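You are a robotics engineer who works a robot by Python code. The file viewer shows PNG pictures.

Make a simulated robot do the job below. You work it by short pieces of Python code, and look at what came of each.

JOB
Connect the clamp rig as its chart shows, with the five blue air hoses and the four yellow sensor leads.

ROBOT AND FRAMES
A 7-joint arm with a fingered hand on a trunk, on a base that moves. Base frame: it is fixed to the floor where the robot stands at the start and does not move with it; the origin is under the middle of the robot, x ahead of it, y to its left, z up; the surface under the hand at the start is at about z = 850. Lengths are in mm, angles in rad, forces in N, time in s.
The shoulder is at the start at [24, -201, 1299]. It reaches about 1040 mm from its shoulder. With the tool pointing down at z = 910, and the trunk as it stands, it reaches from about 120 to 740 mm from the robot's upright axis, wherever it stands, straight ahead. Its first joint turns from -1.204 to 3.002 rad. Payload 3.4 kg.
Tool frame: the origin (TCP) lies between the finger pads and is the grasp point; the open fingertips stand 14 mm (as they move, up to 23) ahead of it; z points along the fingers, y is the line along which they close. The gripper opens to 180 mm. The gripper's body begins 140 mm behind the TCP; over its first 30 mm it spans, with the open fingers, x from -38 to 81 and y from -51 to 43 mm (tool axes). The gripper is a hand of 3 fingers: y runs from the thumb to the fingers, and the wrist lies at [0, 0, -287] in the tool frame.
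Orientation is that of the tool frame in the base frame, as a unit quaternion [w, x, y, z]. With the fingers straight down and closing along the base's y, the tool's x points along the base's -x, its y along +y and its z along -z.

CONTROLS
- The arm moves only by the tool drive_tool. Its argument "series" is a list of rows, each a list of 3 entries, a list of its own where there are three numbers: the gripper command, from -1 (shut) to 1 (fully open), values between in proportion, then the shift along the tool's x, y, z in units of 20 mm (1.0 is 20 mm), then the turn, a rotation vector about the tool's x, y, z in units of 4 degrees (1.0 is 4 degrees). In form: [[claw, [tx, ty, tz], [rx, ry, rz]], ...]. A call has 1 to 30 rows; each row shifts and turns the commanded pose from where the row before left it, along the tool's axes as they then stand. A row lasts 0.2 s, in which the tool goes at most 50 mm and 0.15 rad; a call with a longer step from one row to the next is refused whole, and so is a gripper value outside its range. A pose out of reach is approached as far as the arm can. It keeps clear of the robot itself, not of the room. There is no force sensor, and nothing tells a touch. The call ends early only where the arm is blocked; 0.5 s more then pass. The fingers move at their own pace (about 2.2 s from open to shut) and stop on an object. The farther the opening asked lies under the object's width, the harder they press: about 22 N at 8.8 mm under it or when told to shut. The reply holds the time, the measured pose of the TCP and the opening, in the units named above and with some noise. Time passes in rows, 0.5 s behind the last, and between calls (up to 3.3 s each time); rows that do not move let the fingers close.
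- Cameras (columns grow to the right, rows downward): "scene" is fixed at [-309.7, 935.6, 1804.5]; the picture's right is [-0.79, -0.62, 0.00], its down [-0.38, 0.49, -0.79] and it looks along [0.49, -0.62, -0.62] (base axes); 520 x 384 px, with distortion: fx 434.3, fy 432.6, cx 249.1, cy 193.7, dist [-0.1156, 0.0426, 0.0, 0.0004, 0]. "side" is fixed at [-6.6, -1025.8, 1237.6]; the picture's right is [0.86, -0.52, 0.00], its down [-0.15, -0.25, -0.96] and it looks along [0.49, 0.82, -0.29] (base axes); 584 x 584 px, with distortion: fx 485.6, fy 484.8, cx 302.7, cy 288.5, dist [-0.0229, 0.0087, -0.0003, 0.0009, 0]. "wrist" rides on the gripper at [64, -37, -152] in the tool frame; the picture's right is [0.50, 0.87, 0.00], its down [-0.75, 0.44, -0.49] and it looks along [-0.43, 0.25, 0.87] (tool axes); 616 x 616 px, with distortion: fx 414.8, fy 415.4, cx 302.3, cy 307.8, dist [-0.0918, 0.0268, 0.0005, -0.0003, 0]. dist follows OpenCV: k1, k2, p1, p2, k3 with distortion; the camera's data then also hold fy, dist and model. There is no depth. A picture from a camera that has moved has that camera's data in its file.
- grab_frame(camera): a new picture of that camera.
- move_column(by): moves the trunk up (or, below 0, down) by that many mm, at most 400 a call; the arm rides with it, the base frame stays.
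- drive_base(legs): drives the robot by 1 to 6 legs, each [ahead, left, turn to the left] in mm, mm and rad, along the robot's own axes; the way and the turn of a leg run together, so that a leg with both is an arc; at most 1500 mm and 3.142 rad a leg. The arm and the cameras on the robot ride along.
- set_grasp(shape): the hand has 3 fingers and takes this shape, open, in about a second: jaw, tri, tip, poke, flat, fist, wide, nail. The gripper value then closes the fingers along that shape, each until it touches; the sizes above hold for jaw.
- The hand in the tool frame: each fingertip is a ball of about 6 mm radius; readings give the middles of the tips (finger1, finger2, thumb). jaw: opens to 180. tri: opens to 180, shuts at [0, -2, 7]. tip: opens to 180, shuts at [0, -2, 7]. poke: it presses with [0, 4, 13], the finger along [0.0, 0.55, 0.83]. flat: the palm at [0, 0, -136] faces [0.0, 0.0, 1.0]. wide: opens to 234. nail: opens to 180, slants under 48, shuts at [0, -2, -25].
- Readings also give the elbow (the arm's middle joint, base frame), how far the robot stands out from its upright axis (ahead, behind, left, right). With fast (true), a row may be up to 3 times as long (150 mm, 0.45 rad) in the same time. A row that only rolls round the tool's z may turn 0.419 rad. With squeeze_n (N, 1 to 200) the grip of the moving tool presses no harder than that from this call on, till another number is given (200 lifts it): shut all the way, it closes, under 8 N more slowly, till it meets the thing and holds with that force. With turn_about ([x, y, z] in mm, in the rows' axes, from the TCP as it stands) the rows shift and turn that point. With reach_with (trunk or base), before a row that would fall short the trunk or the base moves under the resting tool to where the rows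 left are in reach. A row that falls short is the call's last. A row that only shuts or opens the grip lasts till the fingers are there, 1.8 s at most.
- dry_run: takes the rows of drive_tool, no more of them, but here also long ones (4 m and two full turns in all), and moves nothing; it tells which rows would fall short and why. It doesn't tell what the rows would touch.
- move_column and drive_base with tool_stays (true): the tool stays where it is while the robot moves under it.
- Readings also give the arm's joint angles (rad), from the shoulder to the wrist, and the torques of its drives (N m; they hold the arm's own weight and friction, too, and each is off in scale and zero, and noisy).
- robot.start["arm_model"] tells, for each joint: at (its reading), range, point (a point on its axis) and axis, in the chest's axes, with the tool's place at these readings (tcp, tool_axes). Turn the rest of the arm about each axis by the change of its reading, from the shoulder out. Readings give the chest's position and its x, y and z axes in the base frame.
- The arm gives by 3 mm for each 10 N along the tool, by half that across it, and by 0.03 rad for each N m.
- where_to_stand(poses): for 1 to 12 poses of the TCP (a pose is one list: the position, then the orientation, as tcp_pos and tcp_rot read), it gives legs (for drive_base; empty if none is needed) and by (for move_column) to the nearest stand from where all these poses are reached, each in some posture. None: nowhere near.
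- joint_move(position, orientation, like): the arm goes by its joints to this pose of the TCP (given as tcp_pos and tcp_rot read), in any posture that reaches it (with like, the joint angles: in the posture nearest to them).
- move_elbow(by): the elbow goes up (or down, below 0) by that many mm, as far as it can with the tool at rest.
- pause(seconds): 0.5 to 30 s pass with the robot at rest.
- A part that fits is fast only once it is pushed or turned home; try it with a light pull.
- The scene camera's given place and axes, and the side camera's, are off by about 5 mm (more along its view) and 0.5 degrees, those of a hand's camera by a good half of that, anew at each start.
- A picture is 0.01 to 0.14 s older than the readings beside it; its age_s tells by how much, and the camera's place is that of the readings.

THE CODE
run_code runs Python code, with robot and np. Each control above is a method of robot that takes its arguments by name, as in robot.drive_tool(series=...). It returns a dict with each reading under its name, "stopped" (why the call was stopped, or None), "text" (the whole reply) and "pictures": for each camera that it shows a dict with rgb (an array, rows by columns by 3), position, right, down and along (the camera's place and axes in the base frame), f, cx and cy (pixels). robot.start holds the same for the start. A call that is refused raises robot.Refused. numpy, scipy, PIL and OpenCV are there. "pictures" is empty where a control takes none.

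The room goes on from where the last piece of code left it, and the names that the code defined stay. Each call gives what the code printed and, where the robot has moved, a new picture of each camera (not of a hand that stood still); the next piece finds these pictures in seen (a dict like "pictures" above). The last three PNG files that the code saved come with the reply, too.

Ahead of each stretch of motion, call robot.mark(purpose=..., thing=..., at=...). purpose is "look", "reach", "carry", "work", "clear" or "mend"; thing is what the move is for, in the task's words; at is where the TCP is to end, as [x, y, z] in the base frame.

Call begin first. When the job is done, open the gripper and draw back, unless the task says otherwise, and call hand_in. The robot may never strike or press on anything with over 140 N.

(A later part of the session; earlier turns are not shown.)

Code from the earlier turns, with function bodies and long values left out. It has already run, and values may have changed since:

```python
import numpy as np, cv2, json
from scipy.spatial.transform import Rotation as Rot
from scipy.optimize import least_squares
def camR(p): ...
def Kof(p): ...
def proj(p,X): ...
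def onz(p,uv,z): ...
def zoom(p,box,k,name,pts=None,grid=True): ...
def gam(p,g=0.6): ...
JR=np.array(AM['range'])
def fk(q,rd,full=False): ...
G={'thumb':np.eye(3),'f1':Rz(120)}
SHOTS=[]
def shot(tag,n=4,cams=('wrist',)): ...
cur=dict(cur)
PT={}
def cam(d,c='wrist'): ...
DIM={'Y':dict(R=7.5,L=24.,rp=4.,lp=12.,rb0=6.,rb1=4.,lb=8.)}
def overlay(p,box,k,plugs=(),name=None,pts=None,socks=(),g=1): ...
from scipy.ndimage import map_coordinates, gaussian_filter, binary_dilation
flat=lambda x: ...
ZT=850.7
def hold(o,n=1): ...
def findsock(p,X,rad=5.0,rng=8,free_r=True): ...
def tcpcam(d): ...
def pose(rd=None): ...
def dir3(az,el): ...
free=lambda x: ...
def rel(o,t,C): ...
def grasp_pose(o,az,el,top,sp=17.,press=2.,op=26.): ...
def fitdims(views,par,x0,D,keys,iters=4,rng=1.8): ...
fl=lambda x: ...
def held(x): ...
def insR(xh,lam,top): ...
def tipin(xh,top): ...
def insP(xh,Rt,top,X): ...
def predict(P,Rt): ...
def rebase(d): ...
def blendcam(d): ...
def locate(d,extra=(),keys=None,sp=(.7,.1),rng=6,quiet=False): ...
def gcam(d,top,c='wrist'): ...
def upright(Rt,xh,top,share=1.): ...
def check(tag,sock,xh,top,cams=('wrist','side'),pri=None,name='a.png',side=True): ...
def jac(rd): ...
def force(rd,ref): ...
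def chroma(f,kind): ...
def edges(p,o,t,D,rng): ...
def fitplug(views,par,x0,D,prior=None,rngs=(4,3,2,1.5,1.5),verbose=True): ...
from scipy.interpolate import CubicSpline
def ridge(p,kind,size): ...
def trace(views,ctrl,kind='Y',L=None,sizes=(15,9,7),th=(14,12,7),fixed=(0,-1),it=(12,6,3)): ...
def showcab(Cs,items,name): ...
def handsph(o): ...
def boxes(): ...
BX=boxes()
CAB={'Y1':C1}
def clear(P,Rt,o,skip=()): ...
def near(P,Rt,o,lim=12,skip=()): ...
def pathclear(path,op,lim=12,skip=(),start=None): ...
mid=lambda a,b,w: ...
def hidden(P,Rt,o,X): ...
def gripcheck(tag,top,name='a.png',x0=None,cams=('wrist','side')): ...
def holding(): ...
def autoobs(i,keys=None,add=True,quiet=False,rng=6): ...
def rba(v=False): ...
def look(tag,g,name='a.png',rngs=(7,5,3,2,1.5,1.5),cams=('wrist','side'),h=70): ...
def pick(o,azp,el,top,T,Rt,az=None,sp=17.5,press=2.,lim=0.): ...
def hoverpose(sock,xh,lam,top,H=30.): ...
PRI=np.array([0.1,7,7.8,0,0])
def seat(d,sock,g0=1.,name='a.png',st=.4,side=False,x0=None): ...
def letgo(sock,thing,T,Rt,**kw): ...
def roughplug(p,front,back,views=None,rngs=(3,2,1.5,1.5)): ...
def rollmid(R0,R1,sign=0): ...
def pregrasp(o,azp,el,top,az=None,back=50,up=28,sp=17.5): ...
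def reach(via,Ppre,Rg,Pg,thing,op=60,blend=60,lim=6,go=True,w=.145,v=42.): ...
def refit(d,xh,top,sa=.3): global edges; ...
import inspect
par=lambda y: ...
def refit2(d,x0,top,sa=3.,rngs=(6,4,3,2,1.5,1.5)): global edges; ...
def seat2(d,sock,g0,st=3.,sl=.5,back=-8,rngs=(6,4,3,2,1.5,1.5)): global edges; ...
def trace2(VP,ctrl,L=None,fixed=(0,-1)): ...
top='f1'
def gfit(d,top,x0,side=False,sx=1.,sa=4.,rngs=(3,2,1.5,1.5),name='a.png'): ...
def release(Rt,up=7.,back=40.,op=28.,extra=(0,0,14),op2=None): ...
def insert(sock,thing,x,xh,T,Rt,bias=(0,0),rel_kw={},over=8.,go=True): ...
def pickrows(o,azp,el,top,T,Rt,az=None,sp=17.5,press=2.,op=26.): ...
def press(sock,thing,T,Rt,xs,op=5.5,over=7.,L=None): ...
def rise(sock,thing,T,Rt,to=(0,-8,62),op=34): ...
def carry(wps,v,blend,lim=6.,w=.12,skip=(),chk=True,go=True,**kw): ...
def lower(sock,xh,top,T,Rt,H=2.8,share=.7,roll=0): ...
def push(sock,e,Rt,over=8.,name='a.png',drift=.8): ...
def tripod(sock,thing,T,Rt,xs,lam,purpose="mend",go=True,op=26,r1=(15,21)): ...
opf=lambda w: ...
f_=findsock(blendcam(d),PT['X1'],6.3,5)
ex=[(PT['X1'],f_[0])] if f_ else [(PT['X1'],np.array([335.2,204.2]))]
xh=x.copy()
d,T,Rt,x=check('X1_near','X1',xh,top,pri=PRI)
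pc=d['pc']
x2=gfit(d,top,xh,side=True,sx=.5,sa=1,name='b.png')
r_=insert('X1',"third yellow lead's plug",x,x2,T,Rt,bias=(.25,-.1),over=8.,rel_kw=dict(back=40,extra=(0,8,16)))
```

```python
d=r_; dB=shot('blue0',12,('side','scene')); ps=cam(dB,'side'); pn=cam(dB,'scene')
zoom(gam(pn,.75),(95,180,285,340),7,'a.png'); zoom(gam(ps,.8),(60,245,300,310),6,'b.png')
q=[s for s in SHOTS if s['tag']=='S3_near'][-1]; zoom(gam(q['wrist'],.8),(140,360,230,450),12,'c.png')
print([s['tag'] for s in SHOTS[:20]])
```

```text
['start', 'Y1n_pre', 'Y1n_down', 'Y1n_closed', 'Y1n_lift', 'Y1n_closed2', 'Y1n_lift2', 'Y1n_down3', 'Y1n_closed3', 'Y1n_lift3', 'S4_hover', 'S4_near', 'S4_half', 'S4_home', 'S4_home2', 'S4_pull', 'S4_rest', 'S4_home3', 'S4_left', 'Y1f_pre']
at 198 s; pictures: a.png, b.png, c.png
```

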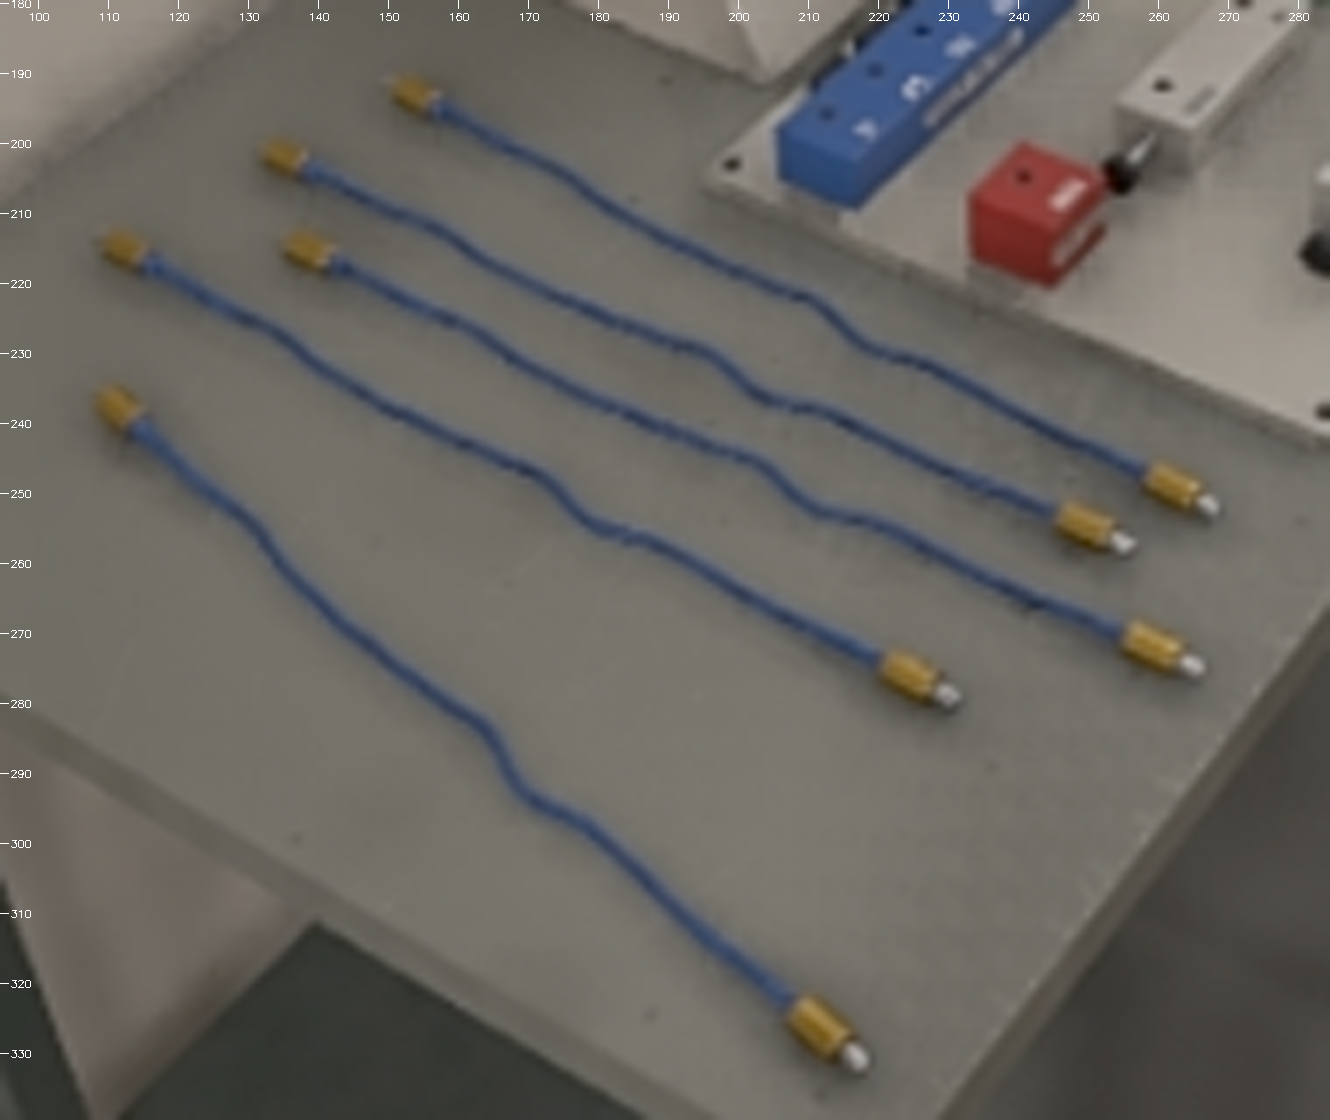

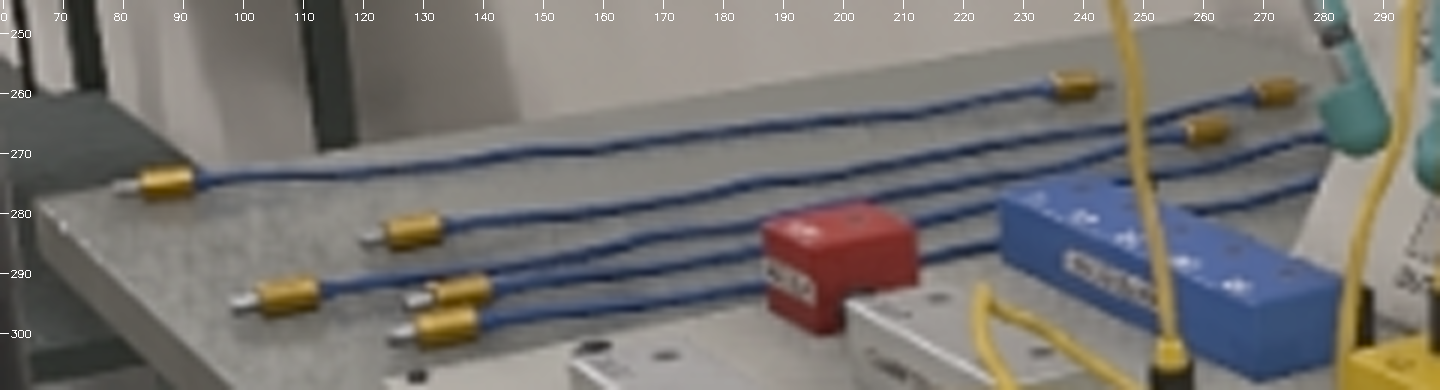

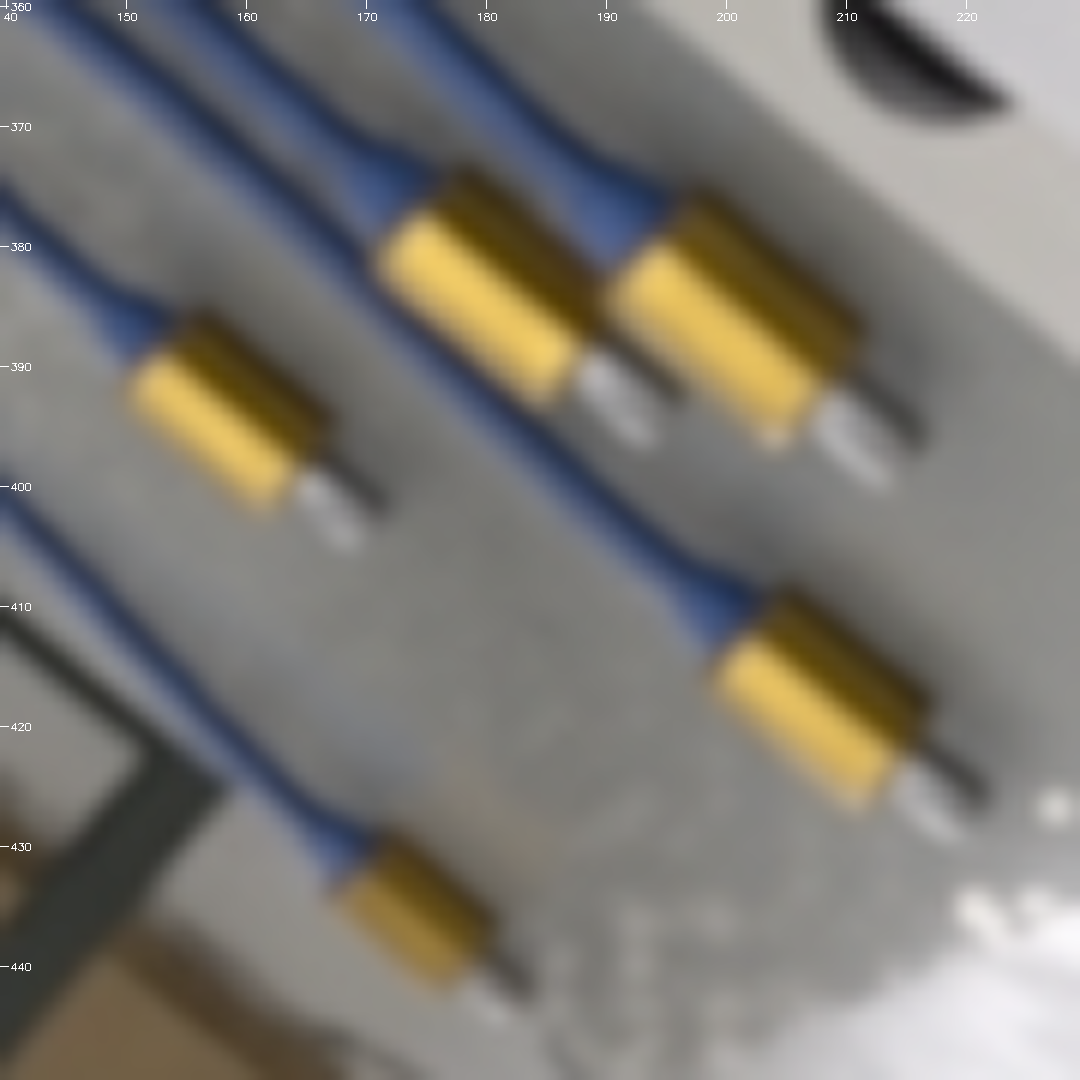

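```python
DIM['B']=dict(DIM['Y'],kind='B'); KIND='B'
NB={}; FB={}
nr={'H1':((265.5,250.5),(258.5,247.5)),'H2':((253,256),(246,253)),'H3':((262.5,273),(255.5,270)),'H4':((227.5,277.5),(221,274.5)),'H5':((214.5,328.5),(208.5,323.5))}
fr={'H1':((151,192),(157,194.5)),'H2':((132.5,200.7),(138,203)),'H3':((135.5,214),(141.5,216.5)),'H4':((109.5,213.7),(115,216.3)),'H5':((109,235.8),(113.8,239.8))}
pw1=q['pc']; qs2=[s for s in SHOTS if s['tag']=='S2_left'][-1]['pc']
for h in nr:
    NB[h]=roughplug(pn,*nr[h],rngs=(1.5,1.5)); NB[h]=fitplug([pn,ps,pw1],fl,NB[h],DIM['B'],rngs=(3,2,1.5,1.5))
    FB[h]=roughplug(pn,*fr[h],rngs=(1.5,1.5))
x_,D_=fitdims([pw1],lambda y:flat([y[0],y[1],858.3,y[2]]),NB['H3'],DIM['B'],['R','L','lp','rp'])
x_,D_=fitdims([pw1],lambda y:flat([y[0],y[1],858.3,y[2]]),NB['H4'],DIM['B'],['R','L','lp','rp'])
overlay(pw1,(140,360,230,450),10,[(*fl(NB[h]),DIM['B']) for h in NB],'a.png',g=.8)
overlay(pn,(95,180,285,340),7,[(*fl(NB[h]),DIM['B']) for h in NB]+[(*fl(FB[h]),DIM['B']) for h in NB],'b.png',g=.8)
print(NB,FB)
```

```text
fit [ 208.63  175.16 -192.53] n [17] med 0.24 sd [ 2.25  2.89 10.61]
fit [ 209.44  169.92 -172.45] n [18, 25, 59] med 0.24 sd [0.36 1.12 3.91]
fit [695.99 191.13   1.59] n [16] med 0.16 sd [2.16 2.74 9.45]
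fit [ 225.38  210.69 -164.63] n [18] med 0.23 sd [ 2.38  2.41 10.41]
fit [ 225.42  214.72 -175.17] n [19, 24, 50] med 0.19 sd [0.41 1.24 4.28]
fit [710.   267.06  11.59] n [16] med 0.24 sd [ 2.33  2.74 10.89]
fit [ 160.37  252.32 -183.03] n [21] med 0.23 sd [ 1.8   2.53 10.24]
fit [ 161.79  249.96 -179.17] n [21, 21, 50] med 0.17 sd [0.53 1.3  4.53]
fit [645.68 308.13  16.69] n [16] med 0.20 sd [ 2.12  2.72 11.96]
fit [ 228.79  323.41 -164.02] n [21] med 0.21 sd [1.87 2.24 8.85]
fit [ 229.06  323.04 -177.27] n [19, 20, 43] med 0.15 sd [0.52 1.27 4.49]
fit [715.25 363.25  15.51] n [16] med 0.11 sd [2.14 2.31 9.25]
fit [143.26 479.76 176.84] n [23] med 0.17 sd [1.45 1.46 5.96]
fit [144.67 476.04 171.3 ] n [24, 22, 38] med 0.21 sd [0.72 1.31 4.79]
fit [630.6  430.18   1.28] n [16] med 0.22 sd [2.02 1.91 6.72]
Traceback (most recent call last):
  File "code129", line 9, in <module>
    x_,D_=fitdims([pw1],lambda y:flat([y[0],y[1],858.3,y[2]]),NB['H3'],DIM['B'],['R','L','lp','rp'])
          ~~~~~~~^^^^^^^^^^^^^^^^^^^^^^^^^^^^^^^^^^^^^^^^^^^^^^^^^^^^^^^^^^^^^^^^^^^^^^^^^^^^^^^^^^^
  File "code26", line 17, in fitdims
    print(x,{k:round(float(v),2) for k,v in D.items()},np.median(np.abs(r.fun))); return x,D
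                     ~~~~~^^^
ValueError: could not convert string to float: 'B'
at 198 s; pictures: none, as the robot has not moved
```

```python
exec(inspect.getsource(fitdims).replace("for k,v in D.items()}","for k,v in D.items() if k!='kind'}"))
for h in ('H3','H4','H1'): x_,D_=fitdims([pw1],lambda y:flat([y[0],y[1],858.3,y[2]]),NB[h],DIM['B'],['R','L','lp','rp'])
overlay(pw1,(140,360,230,450),10,[(*fl(NB[h]),DIM['B']) for h in NB],'a.png',g=.8)
overlay(pn,(95,180,285,340),7,[(*fl(NB[h]),DIM['B']) for h in NB]+[(*fl(FB[h]),DIM['B']) for h in NB],'b.png',g=.8)
print({k:PT[k].round(1) for k in ('P','A1','B1','A2','B2','AIR','CIN','COUT','SIN','SOUT')})
```

```text
[ 162.26  249.52 -176.96] {'R': 7.49, 'L': 22.77, 'rp': 2.91, 'lp': 12.44, 'rb0': 5.55, 'rb1': 3.9, 'lb': 8.0} 0.11571322436652938
[ 229.97  322.8  -177.63] {'R': 7.26, 'L': 22.67, 'rp': 3.95, 'lp': 12.3, 'rb0': 5.55, 'rb1': 3.9, 'lb': 8.0} 0.05545304408308331
[ 210.06  171.87 -176.3 ] {'R': 8.16, 'L': 22.89, 'rp': 4.7, 'lp': 11.94, 'rb0': 5.55, 'rb1': 3.9, 'lb': 8.0} 0.08099996603685244
{'P': array([481.1, 106.1, 897. ]), 'A1': array([485.4,  66.4, 897.5]), 'B1': array([489.7,  26.8, 897.5]), 'A2': array([493.6, -13.6, 897. ]), 'B2': array([498. , -52.5, 897. ]), 'AIR': array([372. ,  90.1, 903. ]), 'CIN': array([376.6, -91.1, 896.5]), 'COUT': array([368.1, -11.4, 896.5]), 'SIN': array([ 267.3, -103.4,  896.5]), 'SOUT': array([258.6, -23.8, 896.5])}
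at 198 s; pictures: a.png, b.png
```

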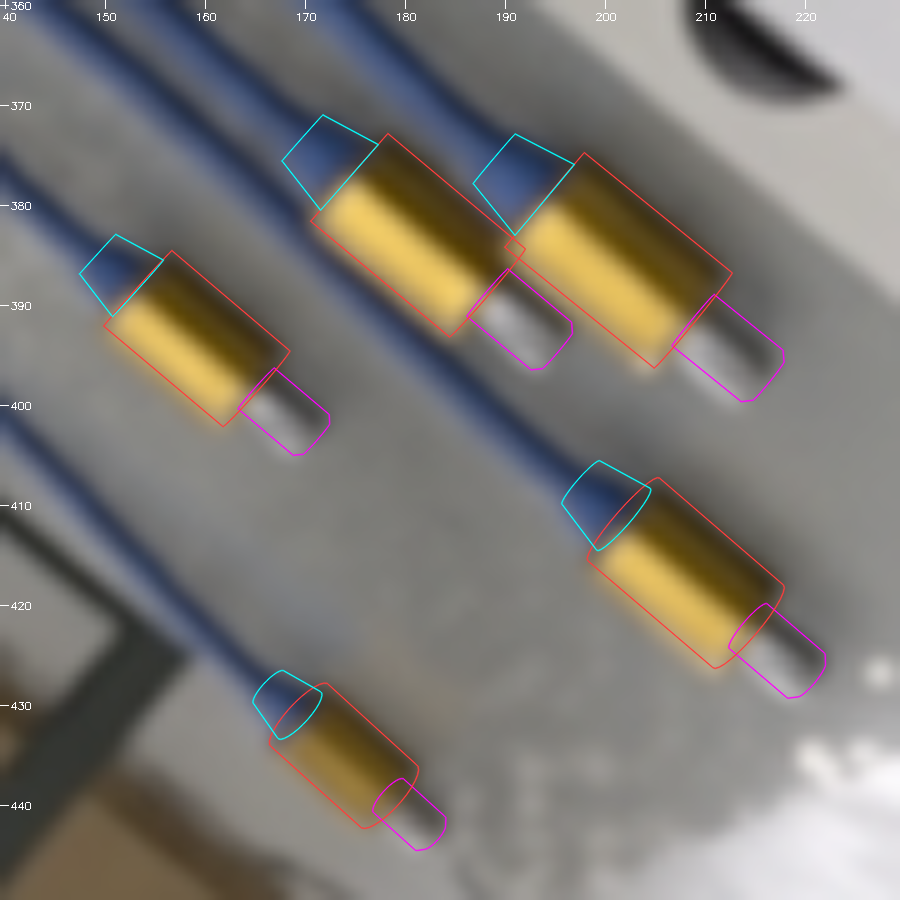

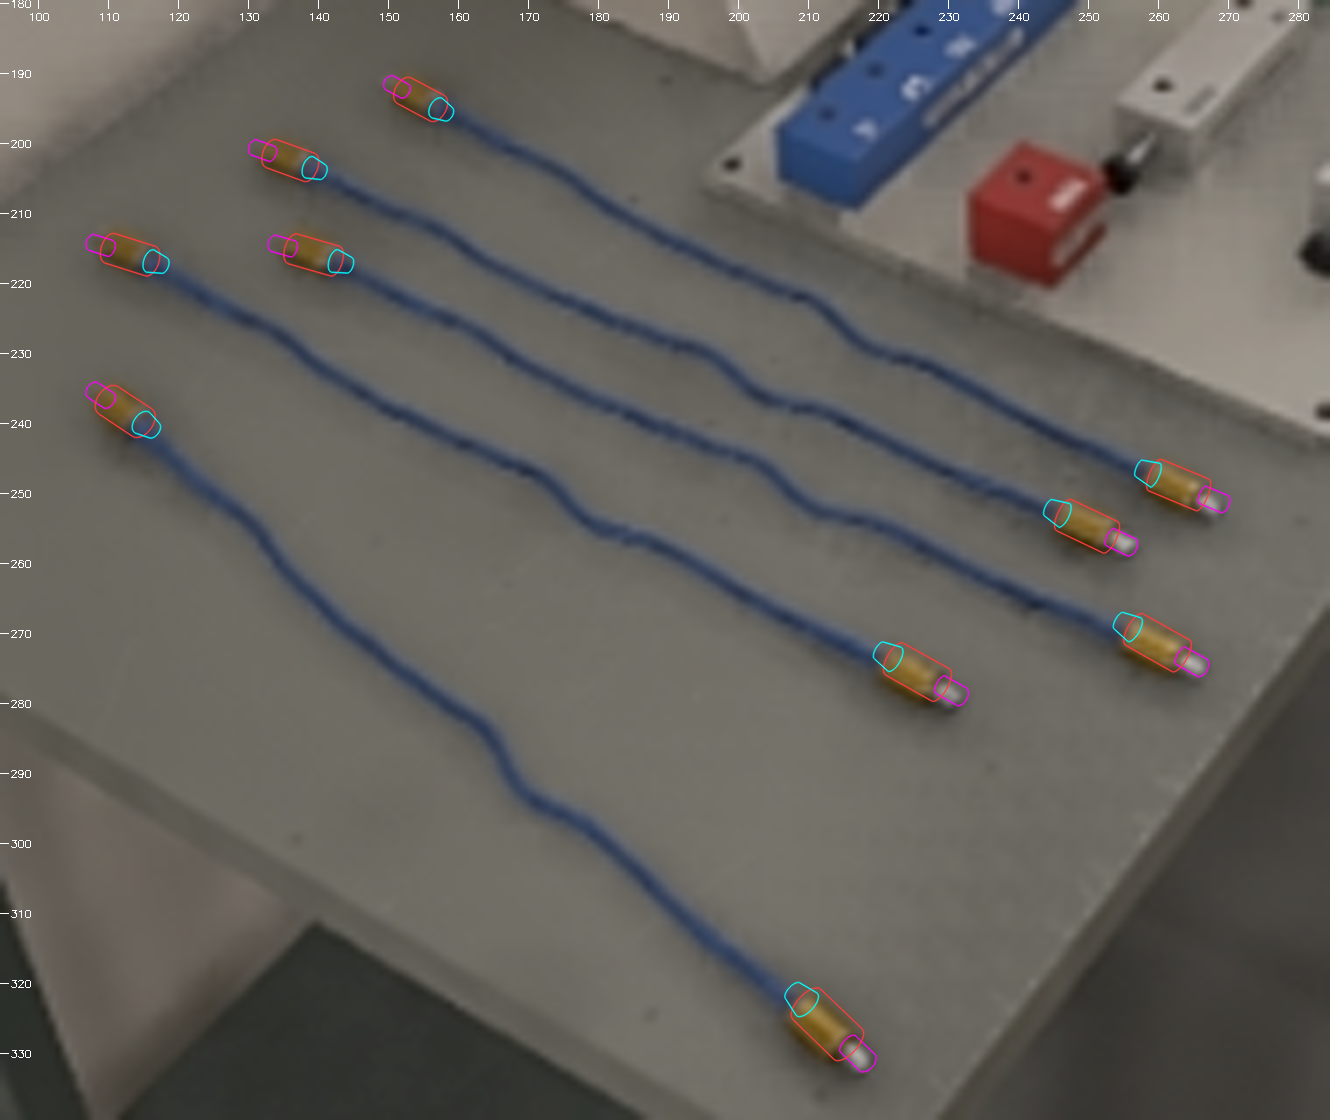

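```python
zoom(gam(pn,.55),(20,200,440,384),3,'a.png'); zoom(gam(ps,.6),(0,250,330,584),3,'b.png')
q=[s for s in SHOTS if s['tag']=='X3_hover'][-1]; zoom(gam(q['wrist'],.6),(0,300,316,616),3,'c.png')
print(cur['text']); print(robot.start['arm_model'])
```

```text
time_s: 197.7
tcp_pos: [524.1, -125.2, 969.2]
tcp_rot: [0.054, 0.71, 0.66, -0.239]
opening: 39.2
shape: jaw
fingertips: [[23.0, 12.6, 8.1], [-22.3, 12.2, 7.2], [0.3, -26.1, 6.8]]
joint angles: [1.712, 0.288, -2.03, 1.208, -1.358, 1.719, -2.222]
joint torques: [26.28, -0.21, 8.67, -1.03, 0.71, 0.39, 0.09]
elbow: [399.5, -282.5, 1338.7]
joints allow a turn about the tool's z of: [5.236, -0.698]
trunk travel left (down, up): [-410.0, 133.0]
robot x, y, heading: [3.8, 0.4, -0.003]
stands out: [706.0, 256.0, 239.0, 372.0]
chest position: [8.1, -3.5, 1305.2]
chest axes: [[0.9999, 0.0, -0.0155], [0.0001, 1.0, 0.0028], [0.0155, -0.0028, 0.9999]]
{'at': [1.04388, 1.91445, -1.07111, 1.80991, -1.41145, 1.51564, 1.50622], 'range': [[-1.15192, 2.96706], [-0.40143, 2.56563], [-2.56563, 2.56563], [0.03491, 2.51327], [-2.86234, 2.86234], [-2.00713, 2.00713], [-3.00197, 3.00197]], 'point': [[19.0, -117.5, 1.4], [19.0, -192.4, 1.8], [-14.7, -301.0, 22.1], [-62.5, -563.8, 69.4], [49.0, -602.7, 70.3], [294.1, -552.1, 59.8], [294.9, -552.8, 4.8]], 'axis': [[-0.0001, -1.0, 0.0066], [-0.5021, -0.0056, -0.8648], [-0.2914, -0.9404, 0.1753], [0.0505, 0.1679, 0.9845], [0.9971, -0.0647, -0.0402], [0.0642, 0.9979, -0.0123], [0.0142, -0.0132, -0.9998]], 'slides': [False, False, False, False, False, False, False], 'tcp': [298.2, -555.9, -227.4], 'tool_axes': [[-0.9999, -0.0005, -0.0142], [-0.0003, 0.9999, -0.0132], [0.0142, -0.0132, -0.9998]]}
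at 198 s; pictures: a.png, b.png, c.png
```

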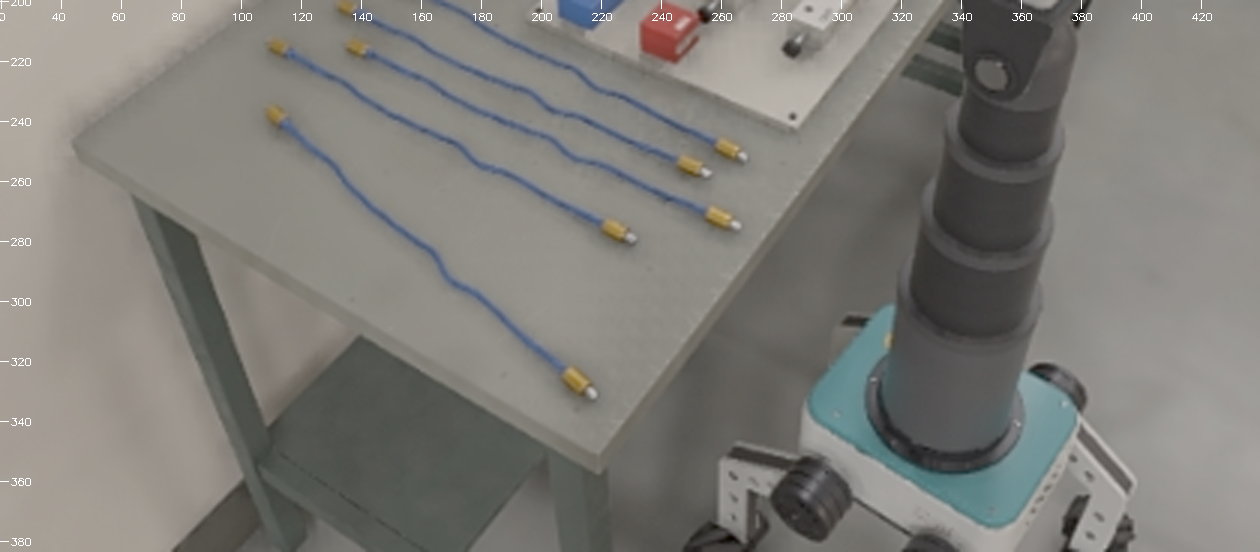

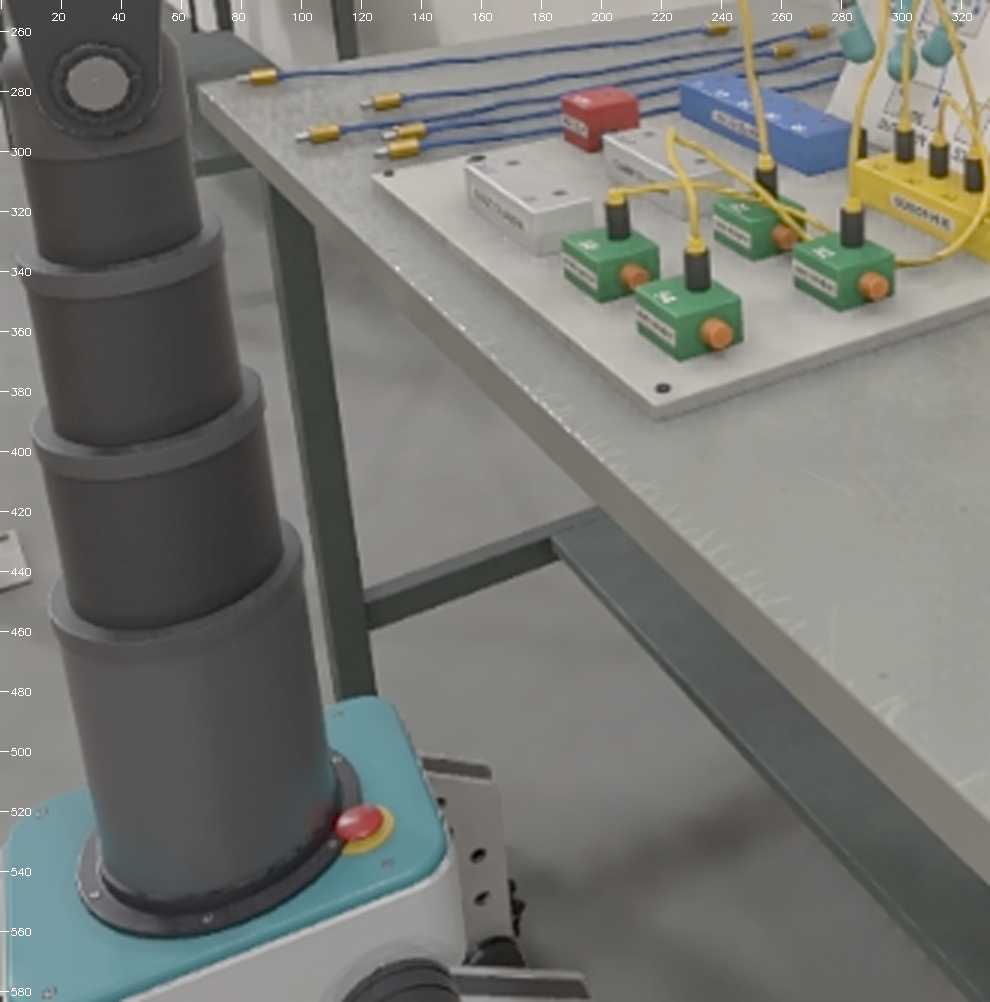

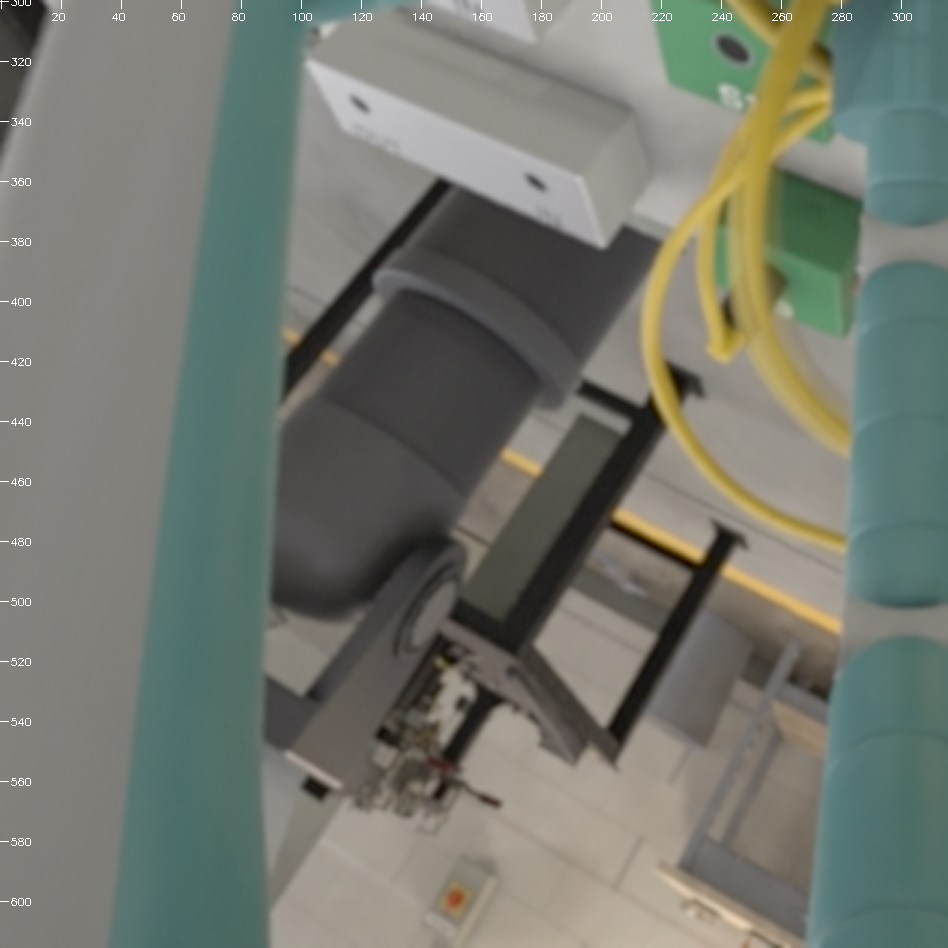

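```python
def ray(p,uv):
    a=onz(p,uv,0.); v=a-p['position']; return v/np.linalg.norm(v)
def vline(a,b):
    A=[];B=[]
    for p,uv in (a,b):
        v=ray(p,uv); n=np.array([-v[1],v[0]]); A.append(n); B.append(n@p['position'][:2])
    return np.linalg.solve(A,B)
print('leg',[vline((ps,u1),(pn,u2)).round() for u1 in((97,400),(114,400)) for u2 in((184,372),(203,372))])
print('table corner',onz(pn,(219.5,351),ZT),onz(ps,(66,278),ZT),'edge',onz(pn,(280,270),ZT),'plate',[onz(pn,u,861.5).round(1) for u in((195.5,204.5),(285,241.5))])
print('wheel',onz(pn,(252,380),100.).round(),onz(pn,(395,375),100.).round())
def onTable(p,pts,z): 
    P=np.array([onz(p,u,z) for u in pts]); s=np.r_[0,np.cumsum(np.linalg.norm(np.diff(P,axis=0),axis=1))]; return CubicSpline(s,P)(np.linspace(0,s[-1],90))
f=ps['rgb']; g=pn['rgb'].astype(float); ch=g[...,2]-g[...,0]
HC={}
for h in NB:
    a=proj(pn,fl(NB[h])[0]-33*fl(NB[h])[1])[0]; b=proj(pn,fl(FB[h])[0]-33*fl(FB[h])[1])[0]; pts=[]; off=0
    xs_=np.linspace(a[0],b[0],26)
    for xx in xs_:
        y0=np.interp(xx,[b[0],a[0]],[b[1],a[1]])+off; yy=np.arange(y0-3,y0+3.01,.25); v=map_coordinates(ch,[yy,np.full(len(yy),xx)],order=1); w=np.clip(v-v.min()-.5*(v.max()-v.min()),0,None); y=(w*yy).sum()/w.sum(); off+=y-y0; pts.append((xx,y))
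    HC[h]=onTable(pn,pts,854.); print(h,np.linalg.norm(np.diff(HC[h],axis=0),axis=1).sum().round(),HC[h][[0,3,8,20,45,70,81,86,89],:2].round().tolist())
for tg in ('Y1n_closed','Y1n_closed2','Y1n_closed3'):
    q=[s for s in SHOTS if s['tag']==tg][0]; R_=pose(q['rd'])[1]; print(tg,np.degrees(np.arcsin(-R_[2,2])).round(1),np.degrees(np.arcsin((R_@G['f1'])[2,0])).round(1),q['rd']['opening'],q['rd']['fingertips'])
```

```text
Traceback (most recent call last):
  File "code132", line 2, in ray
    a=onz(p,uv,0.); v=a-p['position']; return v/np.linalg.norm(v)
  File "code2", line 21, in onz
    d=ray(p,uv); t=(z-p['position'][2])/d[:,2]; return (p['position']+d*t[:,None]).squeeze()
  File "code132", line 2, in ray
    a=onz(p,uv,0.); v=a-p['position']; return v/np.linalg.norm(v)
  File "code2", line 21, in onz
    d=ray(p,uv); t=(z-p['position'][2])/d[:,2]; return (p['position']+d*t[:,None]).squeeze()
RecursionError: maximum recursion depth exceeded
at 198 s; pictures: none, as the robot has not moved
```

```python
def ray(p,uv):
    uv=np.asarray(uv,float).reshape(-1,1,2)
    n=cv2.undistortPointsIter(uv,Kof(p),np.asarray(p['dist'],float),None,None,(3,50,1e-9)).reshape(-1,2)
    d=np.c_[n,np.ones(len(n))]@camR(p).T
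    return d/np.linalg.norm(d,axis=1,keepdims=True)
def vline(a,b):
    A_=[];B_=[]
    for p,uv in (a,b):
        v=ray(p,uv)[0]; n=np.array([-v[1],v[0]]); A_.append(n); B_.append(n@p['position'][:2])
    return np.linalg.solve(A_,B_)
print('leg',[vline((ps,u1),(pn,u2)).round() for u1 in((97,400),(114,400)) for u2 in((184,372),(203,372))])
print('table corner',onz(pn,(219.5,351),ZT),onz(ps,(66,278),ZT),'edge',onz(pn,(280,270),ZT),'plate',[onz(pn,u,861.5).round(1) for u in((195.5,204.5),(285,241.5))])
print('wheel',onz(pn,(252,380),100.).round(),onz(pn,(395,375),100.).round())
def onTable(p,pts,z): 
    P=np.array([onz(p,u,z) for u in pts]); s=np.r_[0,np.cumsum(np.linalg.norm(np.diff(P,axis=0),axis=1))]; return CubicSpline(s,P)(np.linspace(0,s[-1],90))
g_=pn['rgb'].astype(float); ch_=g_[...,2]-g_[...,0]
HC={}
for h in NB:
    a=proj(pn,fl(NB[h])[0]-33*fl(NB[h])[1])[0]; b=proj(pn,fl(FB[h])[0]-33*fl(FB[h])[1])[0]; pts=[]; off=0
    for xx in np.linspace(a[0],b[0],26):
        y0=np.interp(xx,[b[0],a[0]],[b[1],a[1]])+off; yy=np.arange(y0-3,y0+3.01,.25); v=map_coordinates(ch_,[yy,np.full(len(yy),xx)],order=1); w=np.clip(v-v.min()-.5*(v.max()-v.min()),0,None); y=(w*yy).sum()/w.sum(); off+=y-y0; pts.append((xx,y))
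    HC[h]=onTable(pn,pts,854.); print(h,np.linalg.norm(np.diff(HC[h],axis=0),axis=1).sum().round(),HC[h][[0,3,8,20,45,70,81,86,89],:2].round().tolist())
for tg in ('Y1n_closed','Y1n_closed2','Y1n_closed3'):
    q=[s for s in SHOTS if s['tag']==tg][0]; R_=pose(q['rd'])[1]; print(tg,np.degrees(np.arcsin(-R_[2,2])).round(1),np.degrees(np.arcsin((R_@G['f1'])[2,0])).round(1),q['rd']['opening'],q['rd']['fingertips'])
```

```text
leg [array([145., 598.]), array([139., 541.]), array([194., 561.]), array([186., 501.])]
table corner [ 98.02 515.55 850.7 ] [ 99.69 504.43 850.7 ] edge [134.31 204.29 850.7 ] plate [array([525.7, 146.8, 861.5]), array([184.3, 106.4, 861.5])]
wheel [228. 205. 100.] [-241. -180.  100.]
H1 427.0 [[245.0, 170.0], [259.0, 173.0], [283.0, 175.0], [340.0, 177.0], [458.0, 182.0], [578.0, 185.0], [630.0, 186.0], [654.0, 186.0], [669.0, 186.0]]
H2 426.0 [[260.0, 215.0], [274.0, 218.0], [298.0, 222.0], [355.0, 227.0], [472.0, 241.0], [591.0, 252.0], [643.0, 257.0], [667.0, 257.0], [681.0, 258.0]]
H3 427.0 [[194.0, 251.0], [208.0, 255.0], [232.0, 259.0], [289.0, 265.0], [406.0, 279.0], [525.0, 291.0], [577.0, 296.0], [601.0, 297.0], [615.0, 298.0]]
H4 426.0 [[263.0, 324.0], [277.0, 327.0], [301.0, 331.0], [358.0, 334.0], [476.0, 342.0], [595.0, 350.0], [647.0, 353.0], [671.0, 354.0], [685.0, 354.0]]
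H5 423.0 [[178.0, 470.0], [192.0, 472.0], [216.0, 471.0], [273.0, 464.0], [390.0, 453.0], [507.0, 441.0], [559.0, 436.0], [583.0, 433.0], [597.0, 431.0]]
Y1n_closed 41.9 0.2 12.1 [[7.2, 4.1, 6.8], [-12.8, 8.2, 6.7], [0.5, -12.1, 7.2]]
Y1n_closed2 31.6 -0.4 17.5 [[5.9, 3.9, 4.3], [-8.3, 9.2, 6.6], [-0.6, -10.7, 5.3]]
Y1n_closed3 31.7 -0.1 17.0 [[4.6, 2.7, 3.4], [-10.2, 7.8, 5.6], [0.2, -12.7, 6.3]]
at 198 s; pictures: none, as the robot has not moved
```

```python
BX['plate']=(BX['plate'][0],np.array([544.6,88.,861.5]))
LY={}   # loose plugs: name -> (x,y,az)
for h in NB: LY[h+'n']=NB[h].copy(); LY[h+'f']=FB[h].copy()
for h,a,b in (('H1',185,2),('H2',186,5),('H3',186,6),('H4',185,4),('H5',175,-5)): LY[h+'n'][2]=a; LY[h+'f'][2]=b
_clear0=globals().get('_clear0',clear)
def clear(P,Rt,o,skip=()):
    out=_clear0(P,Rt,o,skip); S,N=handsph(o); C=P+S[:,:3]@Rt.T
    for k,xx in LY.items():
        if k in skip: continue
        o_,t_=fl(xx); v=C-o_; s=v@t_; rr=np.linalg.norm(v-np.outer(s,t_),axis=1)
        dv=np.minimum(np.hypot(np.maximum(0,rr-7.5),np.maximum(0,np.maximum(s,-23.6-s))),np.hypot(np.maximum(0,rr-4),np.maximum(0,np.maximum(s-12,-31.6-s))))-S[:,3]; j=np.argmin(dv); out[k]=(round(float(dv[j]),1),str(N[j]))
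    return out
for h in HC: CAB[h]=HC[h]
for k,das in (('H1n',(0,-8,-14,-20)),('H2n',(0,-8,-14)),('H2f',(0,8,14)),('H3f',(0,-8,8)),('H3n',(0,-10)),('H4f',(0,))):
    o_,t_=fl(LY[k])
    for da in das:
      for el in (33,37):
        _,Rg,Pg=pregrasp(o_,LY[k][2],el,top,az=LY[k][2]+da); print(k,da,el,near(Pg,Rg,26,6,skip=('table',k)))
```

```text
H1n 0 33 {'H2n': (-6.1, 'f2m'), '~H2': (-2.0, 'f2m'), 'plate': (5.5, 'thm')}
H1n 0 37 {'H2n': (-5.7, 'f2d'), '~H2': (-0.1, 'f2m')}
H1n -8 33 {'~H2': (-1.4, 'f2m'), 'H2n': (-1.0, 'f2m'), 'plate': (0.4, 'thm')}
H1n -8 37 {'H2n': (-0.8, 'f2m'), '~H2': (-0.0, 'f2m'), 'plate': (2.8, 'thm')}
H1n -14 33 {'plate': (-1.9, 'thm'), '~H2': (2.3, 'f2m'), 'H2n': (4.0, 'f2m')}
H1n -14 37 {'plate': (0.3, 'thm'), '~H2': (3.2, 'f2m'), 'H2n': (4.1, 'f2m')}
H1n -20 33 {'plate': (-3.9, 'thm')}
H1n -20 37 {'plate': (-1.0, 'thm')}
H2n 0 33 {'~H3': (-2.3, 'f2m'), '~H1': (-1.7, 'thm')}
H2n 0 37 {'~H3': (-0.8, 'f2m'), '~H1': (-0.3, 'thm')}
H2n -8 33 {'~H1': (-4.3, 'thm'), '~H3': (1.2, 'f2m')}
H2n -8 37 {'~H1': (-2.3, 'thm'), '~H3': (2.3, 'f2m')}
H2n -14 33 {'~H1': (-4.8, 'thm'), '~H3': (4.6, 'f2m')}
H2n -14 37 {'~H1': (-2.7, 'thm'), '~H3': (5.4, 'f2m')}
H2f 0 33 {'H3f': (-7.4, 'thm')}
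H2f 0 37 {'H3f': (-4.8, 'thm')}
H2f 8 33 {'H3f': (-2.7, 'thm')}
H2f 8 37 {'H3f': (-1.8, 'thm')}
H2f 14 33 {'H3f': (1.7, 'thm')}
H2f 14 37 {'H3f': (2.3, 'thm')}
H3f 0 33 {'~H4': (0.4, 'thm'), '~H2': (3.3, 'f2m')}
H3f 0 37 {'~H4': (1.5, 'thm'), '~H2': (5.0, 'f2m')}
H3f -8 33 {'~H4': (-3.6, 'thm'), '~H3': (4.7, 'f2d')}
H3f -8 37 {'~H4': (-1.8, 'thm'), '~H3': (4.7, 'f2d')}
H3f 8 33 {'~H2': (0.5, 'f2m'), '~H4': (5.7, 'thm')}
H3f 8 37 {'~H2': (2.2, 'f2m')}
H3n 0 33 {'H2n': (-7.6, 'thm')}
H3n 0 37 {'H2n': (-7.0, 'thm')}
H3n -10 33 {'H2n': (-5.4, 'thm')}
H3n -10 37 {'H2n': (-3.7, 'thm')}
H4f 0 33 {'H3f': (-2.4, 'f2m')}
H4f 0 37 {'H3f': (0.4, 'f2m')}
at 198 s; pictures: none, as the robot has not moved
```

```python
def gp(x,y,az,el=34): return grasp_pose(np.array([x,y,858.3]),az,el,'f1',sp=17.5)
def ip(s,lam,H=-13): R_=insR(np.array([0,6.5,7.8,30,0.]),lam,'f1'); return insP(np.array([0,6.5,7.8,30,0.]),R_,'f1',PT[s]+[0,0,H]),R_
SEQ=[('H1n',gp(209,171,173),173),('COUT',ip('COUT',200),200),('H1f',gp(691,207,25),25),('B2',ip('B2',30),30),('H2f',gp(710,262,18),18),('A2',ip('A2',42),42),('H2n',gp(176,229,150),150),('CIN',ip('CIN',195),195),
 ('H3f',gp(646,302,9),9),('B1',ip('B1',42),42),('H3n',gp(176,265,145),145),('SOUT',ip('SOUT',195),195),('H4f',gp(715,358,4),4),('A1',ip('A1',42),42),('H4n',gp(227,364,135),135),('SIN',ip('SIN',205),205),
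 ('H5n',gp(144,478,175),175),('AIR',ip('AIR',210),210),('H5f',gp(620,400,45),45),('P',ip('P',45),45)]
def fakerd(bx,by,th,cz):
    Rz_=Rot.from_euler('z',th,degrees=True).as_matrix(); return {'chest position':np.array([bx,by,cz])+Rz_@[4,-5,0],'chest axes':Rz_.T}
def ik2(P,Rt,qs,rd):
    midq=JR.mean(1); half=(JR[:,1]-JR[:,0])/2
    def f(q):
        p,r,pts=fk(q,rd,True); return np.r_[p-P,300*Rot.from_matrix(r@Rt.T).as_rotvec(),3*((q-midq)/half)**5,.02*(pts[3][2]-(rd['chest position'][2]-30))]
    o=least_squares(f,np.clip(qs,JR[:,0]+.011,JR[:,1]-.011),bounds=(JR[:,0]+.01,JR[:,1]-.01),max_nfev=60); return o.x,np.linalg.norm(o.fun[:6])
def tryb(bx,by,th,cz,v=False):
    rd=fakerd(bx,by,th,cz); out=[]
    for nm,(P_,R_),az in SEQ:
        best=None
        for q7 in (np.radians(-az-th*-1+30)-1.6,np.radians(-az+390)-1.6):
            if abs(q7)>4.2: continue
            q,e=ik2(P_,R_,[1.5,.5,-1.8,1.5,-1.5,1.2,np.clip(q7,-2.9,2.9)],rd); m=np.minimum(q-JR[:,0],JR[:,1]-q)
            if best is None or (e<2,m.min())>(best[1]<2,best[2].min()): best=(q,e,m)
        q,e,m=best; pts=fk(q,rd,True)[2]; tr=np.hypot(*(pts[5][:2]-[bx,by])); out.append((m.min() if e<2 else -e/100,tr))
        if v: print(nm,q.round(2),round(e,1),'margin',m.min().round(2),m.argmin()+1,'wrist-trunk',tr.round(),'elbow',pts[3].round())
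    return np.array(out)
import time; t0=time.time()
for b in ((-20,170,0,1305),(-100,170,0,1305),(-100,170,0,1380),(-60,170,15,1380),(-160,330,0,1340)):
    r=tryb(*b); print(b,r[:,0].round(2).tolist(),r[:,1].min().round(),round(time.time()-t0))
```

```text
(-20, 170, 0, 1305) [0.36, 0.05, 0.01, 0.29, 0.04, 0.29, 0.34, 0.12, 0.15, 0.29, 0.32, -0.62, 0.21, 0.29, 0.3, -0.03, 0.04, 0.08, 0.08, 0.29] 303.0 5
(-100, 170, 0, 1305) [0.37, 0.27, 0.15, 0.22, 0.17, 0.25, 0.37, 0.34, 0.2, 0.24, 0.36, -0.14, 0.15, 0.22, 0.34, 0.14, -2.29, 0.31, 0.39, 0.21] 331.0 9
(-100, 170, 0, 1380) [0.3, 0.36, 0.02, 0.12, 0.04, 0.32, 0.29, 0.43, 0.14, 0.3, 0.28, 0.06, 0.01, 0.23, 0.26, 0.24, -0.29, 0.4, 0.37, 0.13] 315.0 13
(-60, 170, 15, 1380) [0.33, 0.13, 0.01, 0.41, -0.09, 0.41, 0.33, 0.2, 0.09, 0.41, 0.31, -0.18, 0.28, 0.41, 0.27, 0.11, 0.23, 0.14, 0.01, 0.41] 304.0 17
(-160, 330, 0, 1340) [0.27, 0.67, 0.36, -0.38, 0.39, -0.16, 0.4, 0.8, 0.03, -0.12, 0.39, 0.37, 0.35, -0.1, 0.36, 0.64, 0.29, 0.61, 0.1, -0.06] 478.0 22
at 198 s; pictures: none, as the robot has not moved
```

```python
SEQ[11]=('SOUT',ip('SOUT',235),235); SEQ.insert(12,('SOUT150',ip('SOUT',150),150))
r=tryb(-90,170,0,1330,True); print(); r=tryb(-90,170,12,1330,True)
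```

```text
H1n [ 1.35  0.27 -2.23  1.16 -0.68  1.5   1.74] 0.0 margin 0.34 3 wrist-trunk 555.0 elbow [ 297. -105. 1230.]
COUT [ 1.3   1.2  -1.71  2.24 -2.31  0.97  1.96] 0.0 margin 0.27 4 wrist-trunk 392.0 elbow [  94. -375. 1286.]
H1f [ 1.3   0.39 -1.83  1.29 -2.79  0.49 -0.76] 0.2 margin 0.07 5 wrist-trunk 553.0 elbow [ 285. -147. 1228.]
B2 [ 1.46  0.23 -2.03  0.5  -1.33  1.75 -2.38] 0.1 margin 0.26 6 wrist-trunk 735.0 elbow [ 310.  -88. 1276.]
H2f [ 1.44  0.11 -2.1   1.13 -2.76  0.6  -0.39] 0.1 margin 0.1 5 wrist-trunk 556.0 elbow [ 313.  -42. 1264.]
A2 [ 1.49  0.19 -2.03  0.64 -1.39  1.72 -2.41] 0.0 margin 0.29 6 wrist-trunk 702.0 elbow [ 314.  -74. 1286.]
H2n [ 1.34  0.44 -2.23  1.47 -0.57  1.09  1.99] 0.0 margin 0.34 3 wrist-trunk 494.0 elbow [ 279. -169. 1233.]
CIN [ 1.13  1.38 -1.52  2.18 -2.22  0.88  1.79] 0.0 margin 0.33 4 wrist-trunk 438.0 elbow [  28. -399. 1291.]
H3f [ 1.49 -0.05 -2.19  1.26 -2.69  0.92 -0.15] 0.1 margin 0.17 5 wrist-trunk 491.0 elbow [ 313.   19. 1281.]
B1 [ 1.48  0.12 -2.04  0.61 -1.36  1.73 -2.37] 0.0 margin 0.28 6 wrist-trunk 695.0 elbow [ 316.  -46. 1283.]
H3n [ 1.35  0.41 -2.24  1.5  -0.51  0.98  2.03] 0.0 margin 0.32 3 wrist-trunk 480.0 elbow [ 282. -159. 1232.]
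SOUT [ 0.42  1.52 -0.96  2.26 -1.84  0.68  0.81] 0.0 margin 0.25 4 wrist-trunk 412.0 elbow [ -32. -411. 1300.]
SOUT150 [ 1.65  0.61 -2.21  2.46 -2.34  1.57 -2.72] 0.1 margin 0.06 4 wrist-trunk 246.0 elbow [ 263. -227. 1341.]
H4f [ 1.34 -0.27 -2.08  0.67 -2.52  0.77 -0.46] 0.1 margin 0.13 2 wrist-trunk 574.0 elbow [ 283.  103. 1232.]
A1 [ 1.47  0.04 -2.04  0.55 -1.34  1.75 -2.35] 0.1 margin 0.26 6 wrist-trunk 689.0 elbow [ 315.  -16. 1279.]
H4n [ 1.35  0.24 -2.26  1.38 -0.29  0.85  2.07] 0.0 margin 0.3 3 wrist-trunk 499.0 elbow [ 299.  -96. 1230.]
SIN [ 1.18  1.66 -1.73  2.37 -2.22  0.69  1.55] 0.1 margin 0.15 4 wrist-trunk 403.0 elbow [ -72. -414. 1331.]
H5n [ 1.02 -0.39 -1.79  0.5  -0.99  1.65  1.99] 12.5 margin 0.01 2 wrist-trunk 554.0 elbow [ 223.  147. 1146.]
AIR [ 1.41  0.94 -1.79  2.21 -2.29  1.    2.01] 0.0 margin 0.3 4 wrist-trunk 365.0 elbow [ 181. -320. 1288.]
H5f [ 1.3   0.14 -1.86  1.15 -2.57  0.31 -1.08] 0.1 margin 0.29 5 wrist-trunk 530.0 elbow [ 302.  -53. 1220.]
P [ 1.46 -0.04 -2.03  0.5  -1.35  1.76 -2.36] 0.1 margin 0.25 6 wrist-trunk 681.0 elbow [ 312.   17. 1274.]

H1n [ 1.34  0.54 -2.19  1.32 -0.71  1.4   1.8 ] 0.0 margin 0.38 3 wrist-trunk 555.0 elbow [ 333. -121. 1236.]
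COUT [ 0.69  1.47 -1.13  2.35 -2.37  0.98  2.  ] 0.1 margin 0.16 4 wrist-trunk 392.0 elbow [ 106. -379. 1290.]
H1f [ 1.15  0.69 -1.59  1.47 -2.85  0.59 -0.84] 0.3 margin 0.01 5 wrist-trunk 553.0 elbow [ 301. -176. 1202.]
B2 [ 1.5   0.59 -2.01  0.83 -1.34  1.7  -2.21] 0.0 margin 0.31 6 wrist-trunk 735.0 elbow [ 339. -136. 1295.]
H2f [ 1.45  0.38 -2.09  1.33 -2.84  0.72 -0.3 ] 0.1 margin 0.02 5 wrist-trunk 556.0 elbow [ 353.  -57. 1273.]
A2 [ 1.51  0.53 -2.    0.92 -1.4   1.69 -2.26] 0.0 margin 0.32 6 wrist-trunk 702.0 elbow [ 346. -114. 1300.]
H2n [ 1.31  0.7  -2.19  1.6  -0.62  1.    2.02] 0.0 margin 0.38 3 wrist-trunk 494.0 elbow [ 311. -179. 1235.]
CIN [ 1.21  1.65 -1.69  2.28 -2.29  0.8   1.92] 0.0 margin 0.23 4 wrist-trunk 438.0 elbow [  54. -396. 1330.]
H3f [ 1.52  0.17 -2.22  1.42 -2.72  1.03 -0.05] 0.1 margin 0.14 5 wrist-trunk 491.0 elbow [ 356.   21. 1293.]
B1 [ 1.51  0.46 -2.01  0.9  -1.37  1.69 -2.22] 0.0 margin 0.31 6 wrist-trunk 695.0 elbow [ 352.  -87. 1299.]
H3n [ 1.31  0.66 -2.21  1.63 -0.56  0.89  2.06] 0.0 margin 0.36 3 wrist-trunk 480.0 elbow [ 316. -168. 1234.]
SOUT [ 1.28  1.81 -1.94  2.34 -1.89  0.55  0.85] 0.0 margin 0.17 4 wrist-trunk 412.0 elbow [  -7. -404. 1341.]
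SOUT150 [ 1.86  0.42 -2.56  2.5  -2.27  1.38 -2.28] 10.8 margin 0.01 4 wrist-trunk 249.0 elbow [ 346.  -83. 1410.]
H4f [ 1.44 -0.03 -2.18  0.93 -2.52  0.87 -0.24] 0.0 margin 0.34 5 wrist-trunk 574.0 elbow [ 335.   99. 1263.]
A1 [ 1.51  0.38 -2.02  0.86 -1.33  1.7  -2.18] 0.0 margin 0.31 6 wrist-trunk 689.0 elbow [ 356.  -57. 1297.]
H4n [ 1.34  0.49 -2.24  1.53 -0.33  0.74  2.08] 0.0 margin 0.33 3 wrist-trunk 499.0 elbow [ 337. -105. 1234.]
SIN [ 1.54  2.03 -2.13  2.42 -2.21  0.69  1.41] 0.1 margin 0.09 4 wrist-trunk 403.0 elbow [ -97. -398. 1321.]
H5n [ 1.22 -0.2  -2.2   0.73 -0.46  1.44  1.95] 0.1 margin 0.2 2 wrist-trunk 567.0 elbow [ 288.  153. 1187.]
AIR [ 1.29  1.2  -1.69  2.33 -2.36  1.05  2.07] 0.1 margin 0.18 4 wrist-trunk 365.0 elbow [ 203. -325. 1284.]
H5f [ 1.25  0.42 -1.76  1.35 -2.74  0.44 -0.95] 0.2 margin 0.12 5 wrist-trunk 530.0 elbow [ 337.  -74. 1213.]
P [ 1.51  0.3  -2.03  0.83 -1.32  1.7  -2.18] 0.0 margin 0.31 6 wrist-trunk 681.0 elbow [ 358.  -25. 1295.]
at 198 s; pictures: none, as the robot has not moved
```

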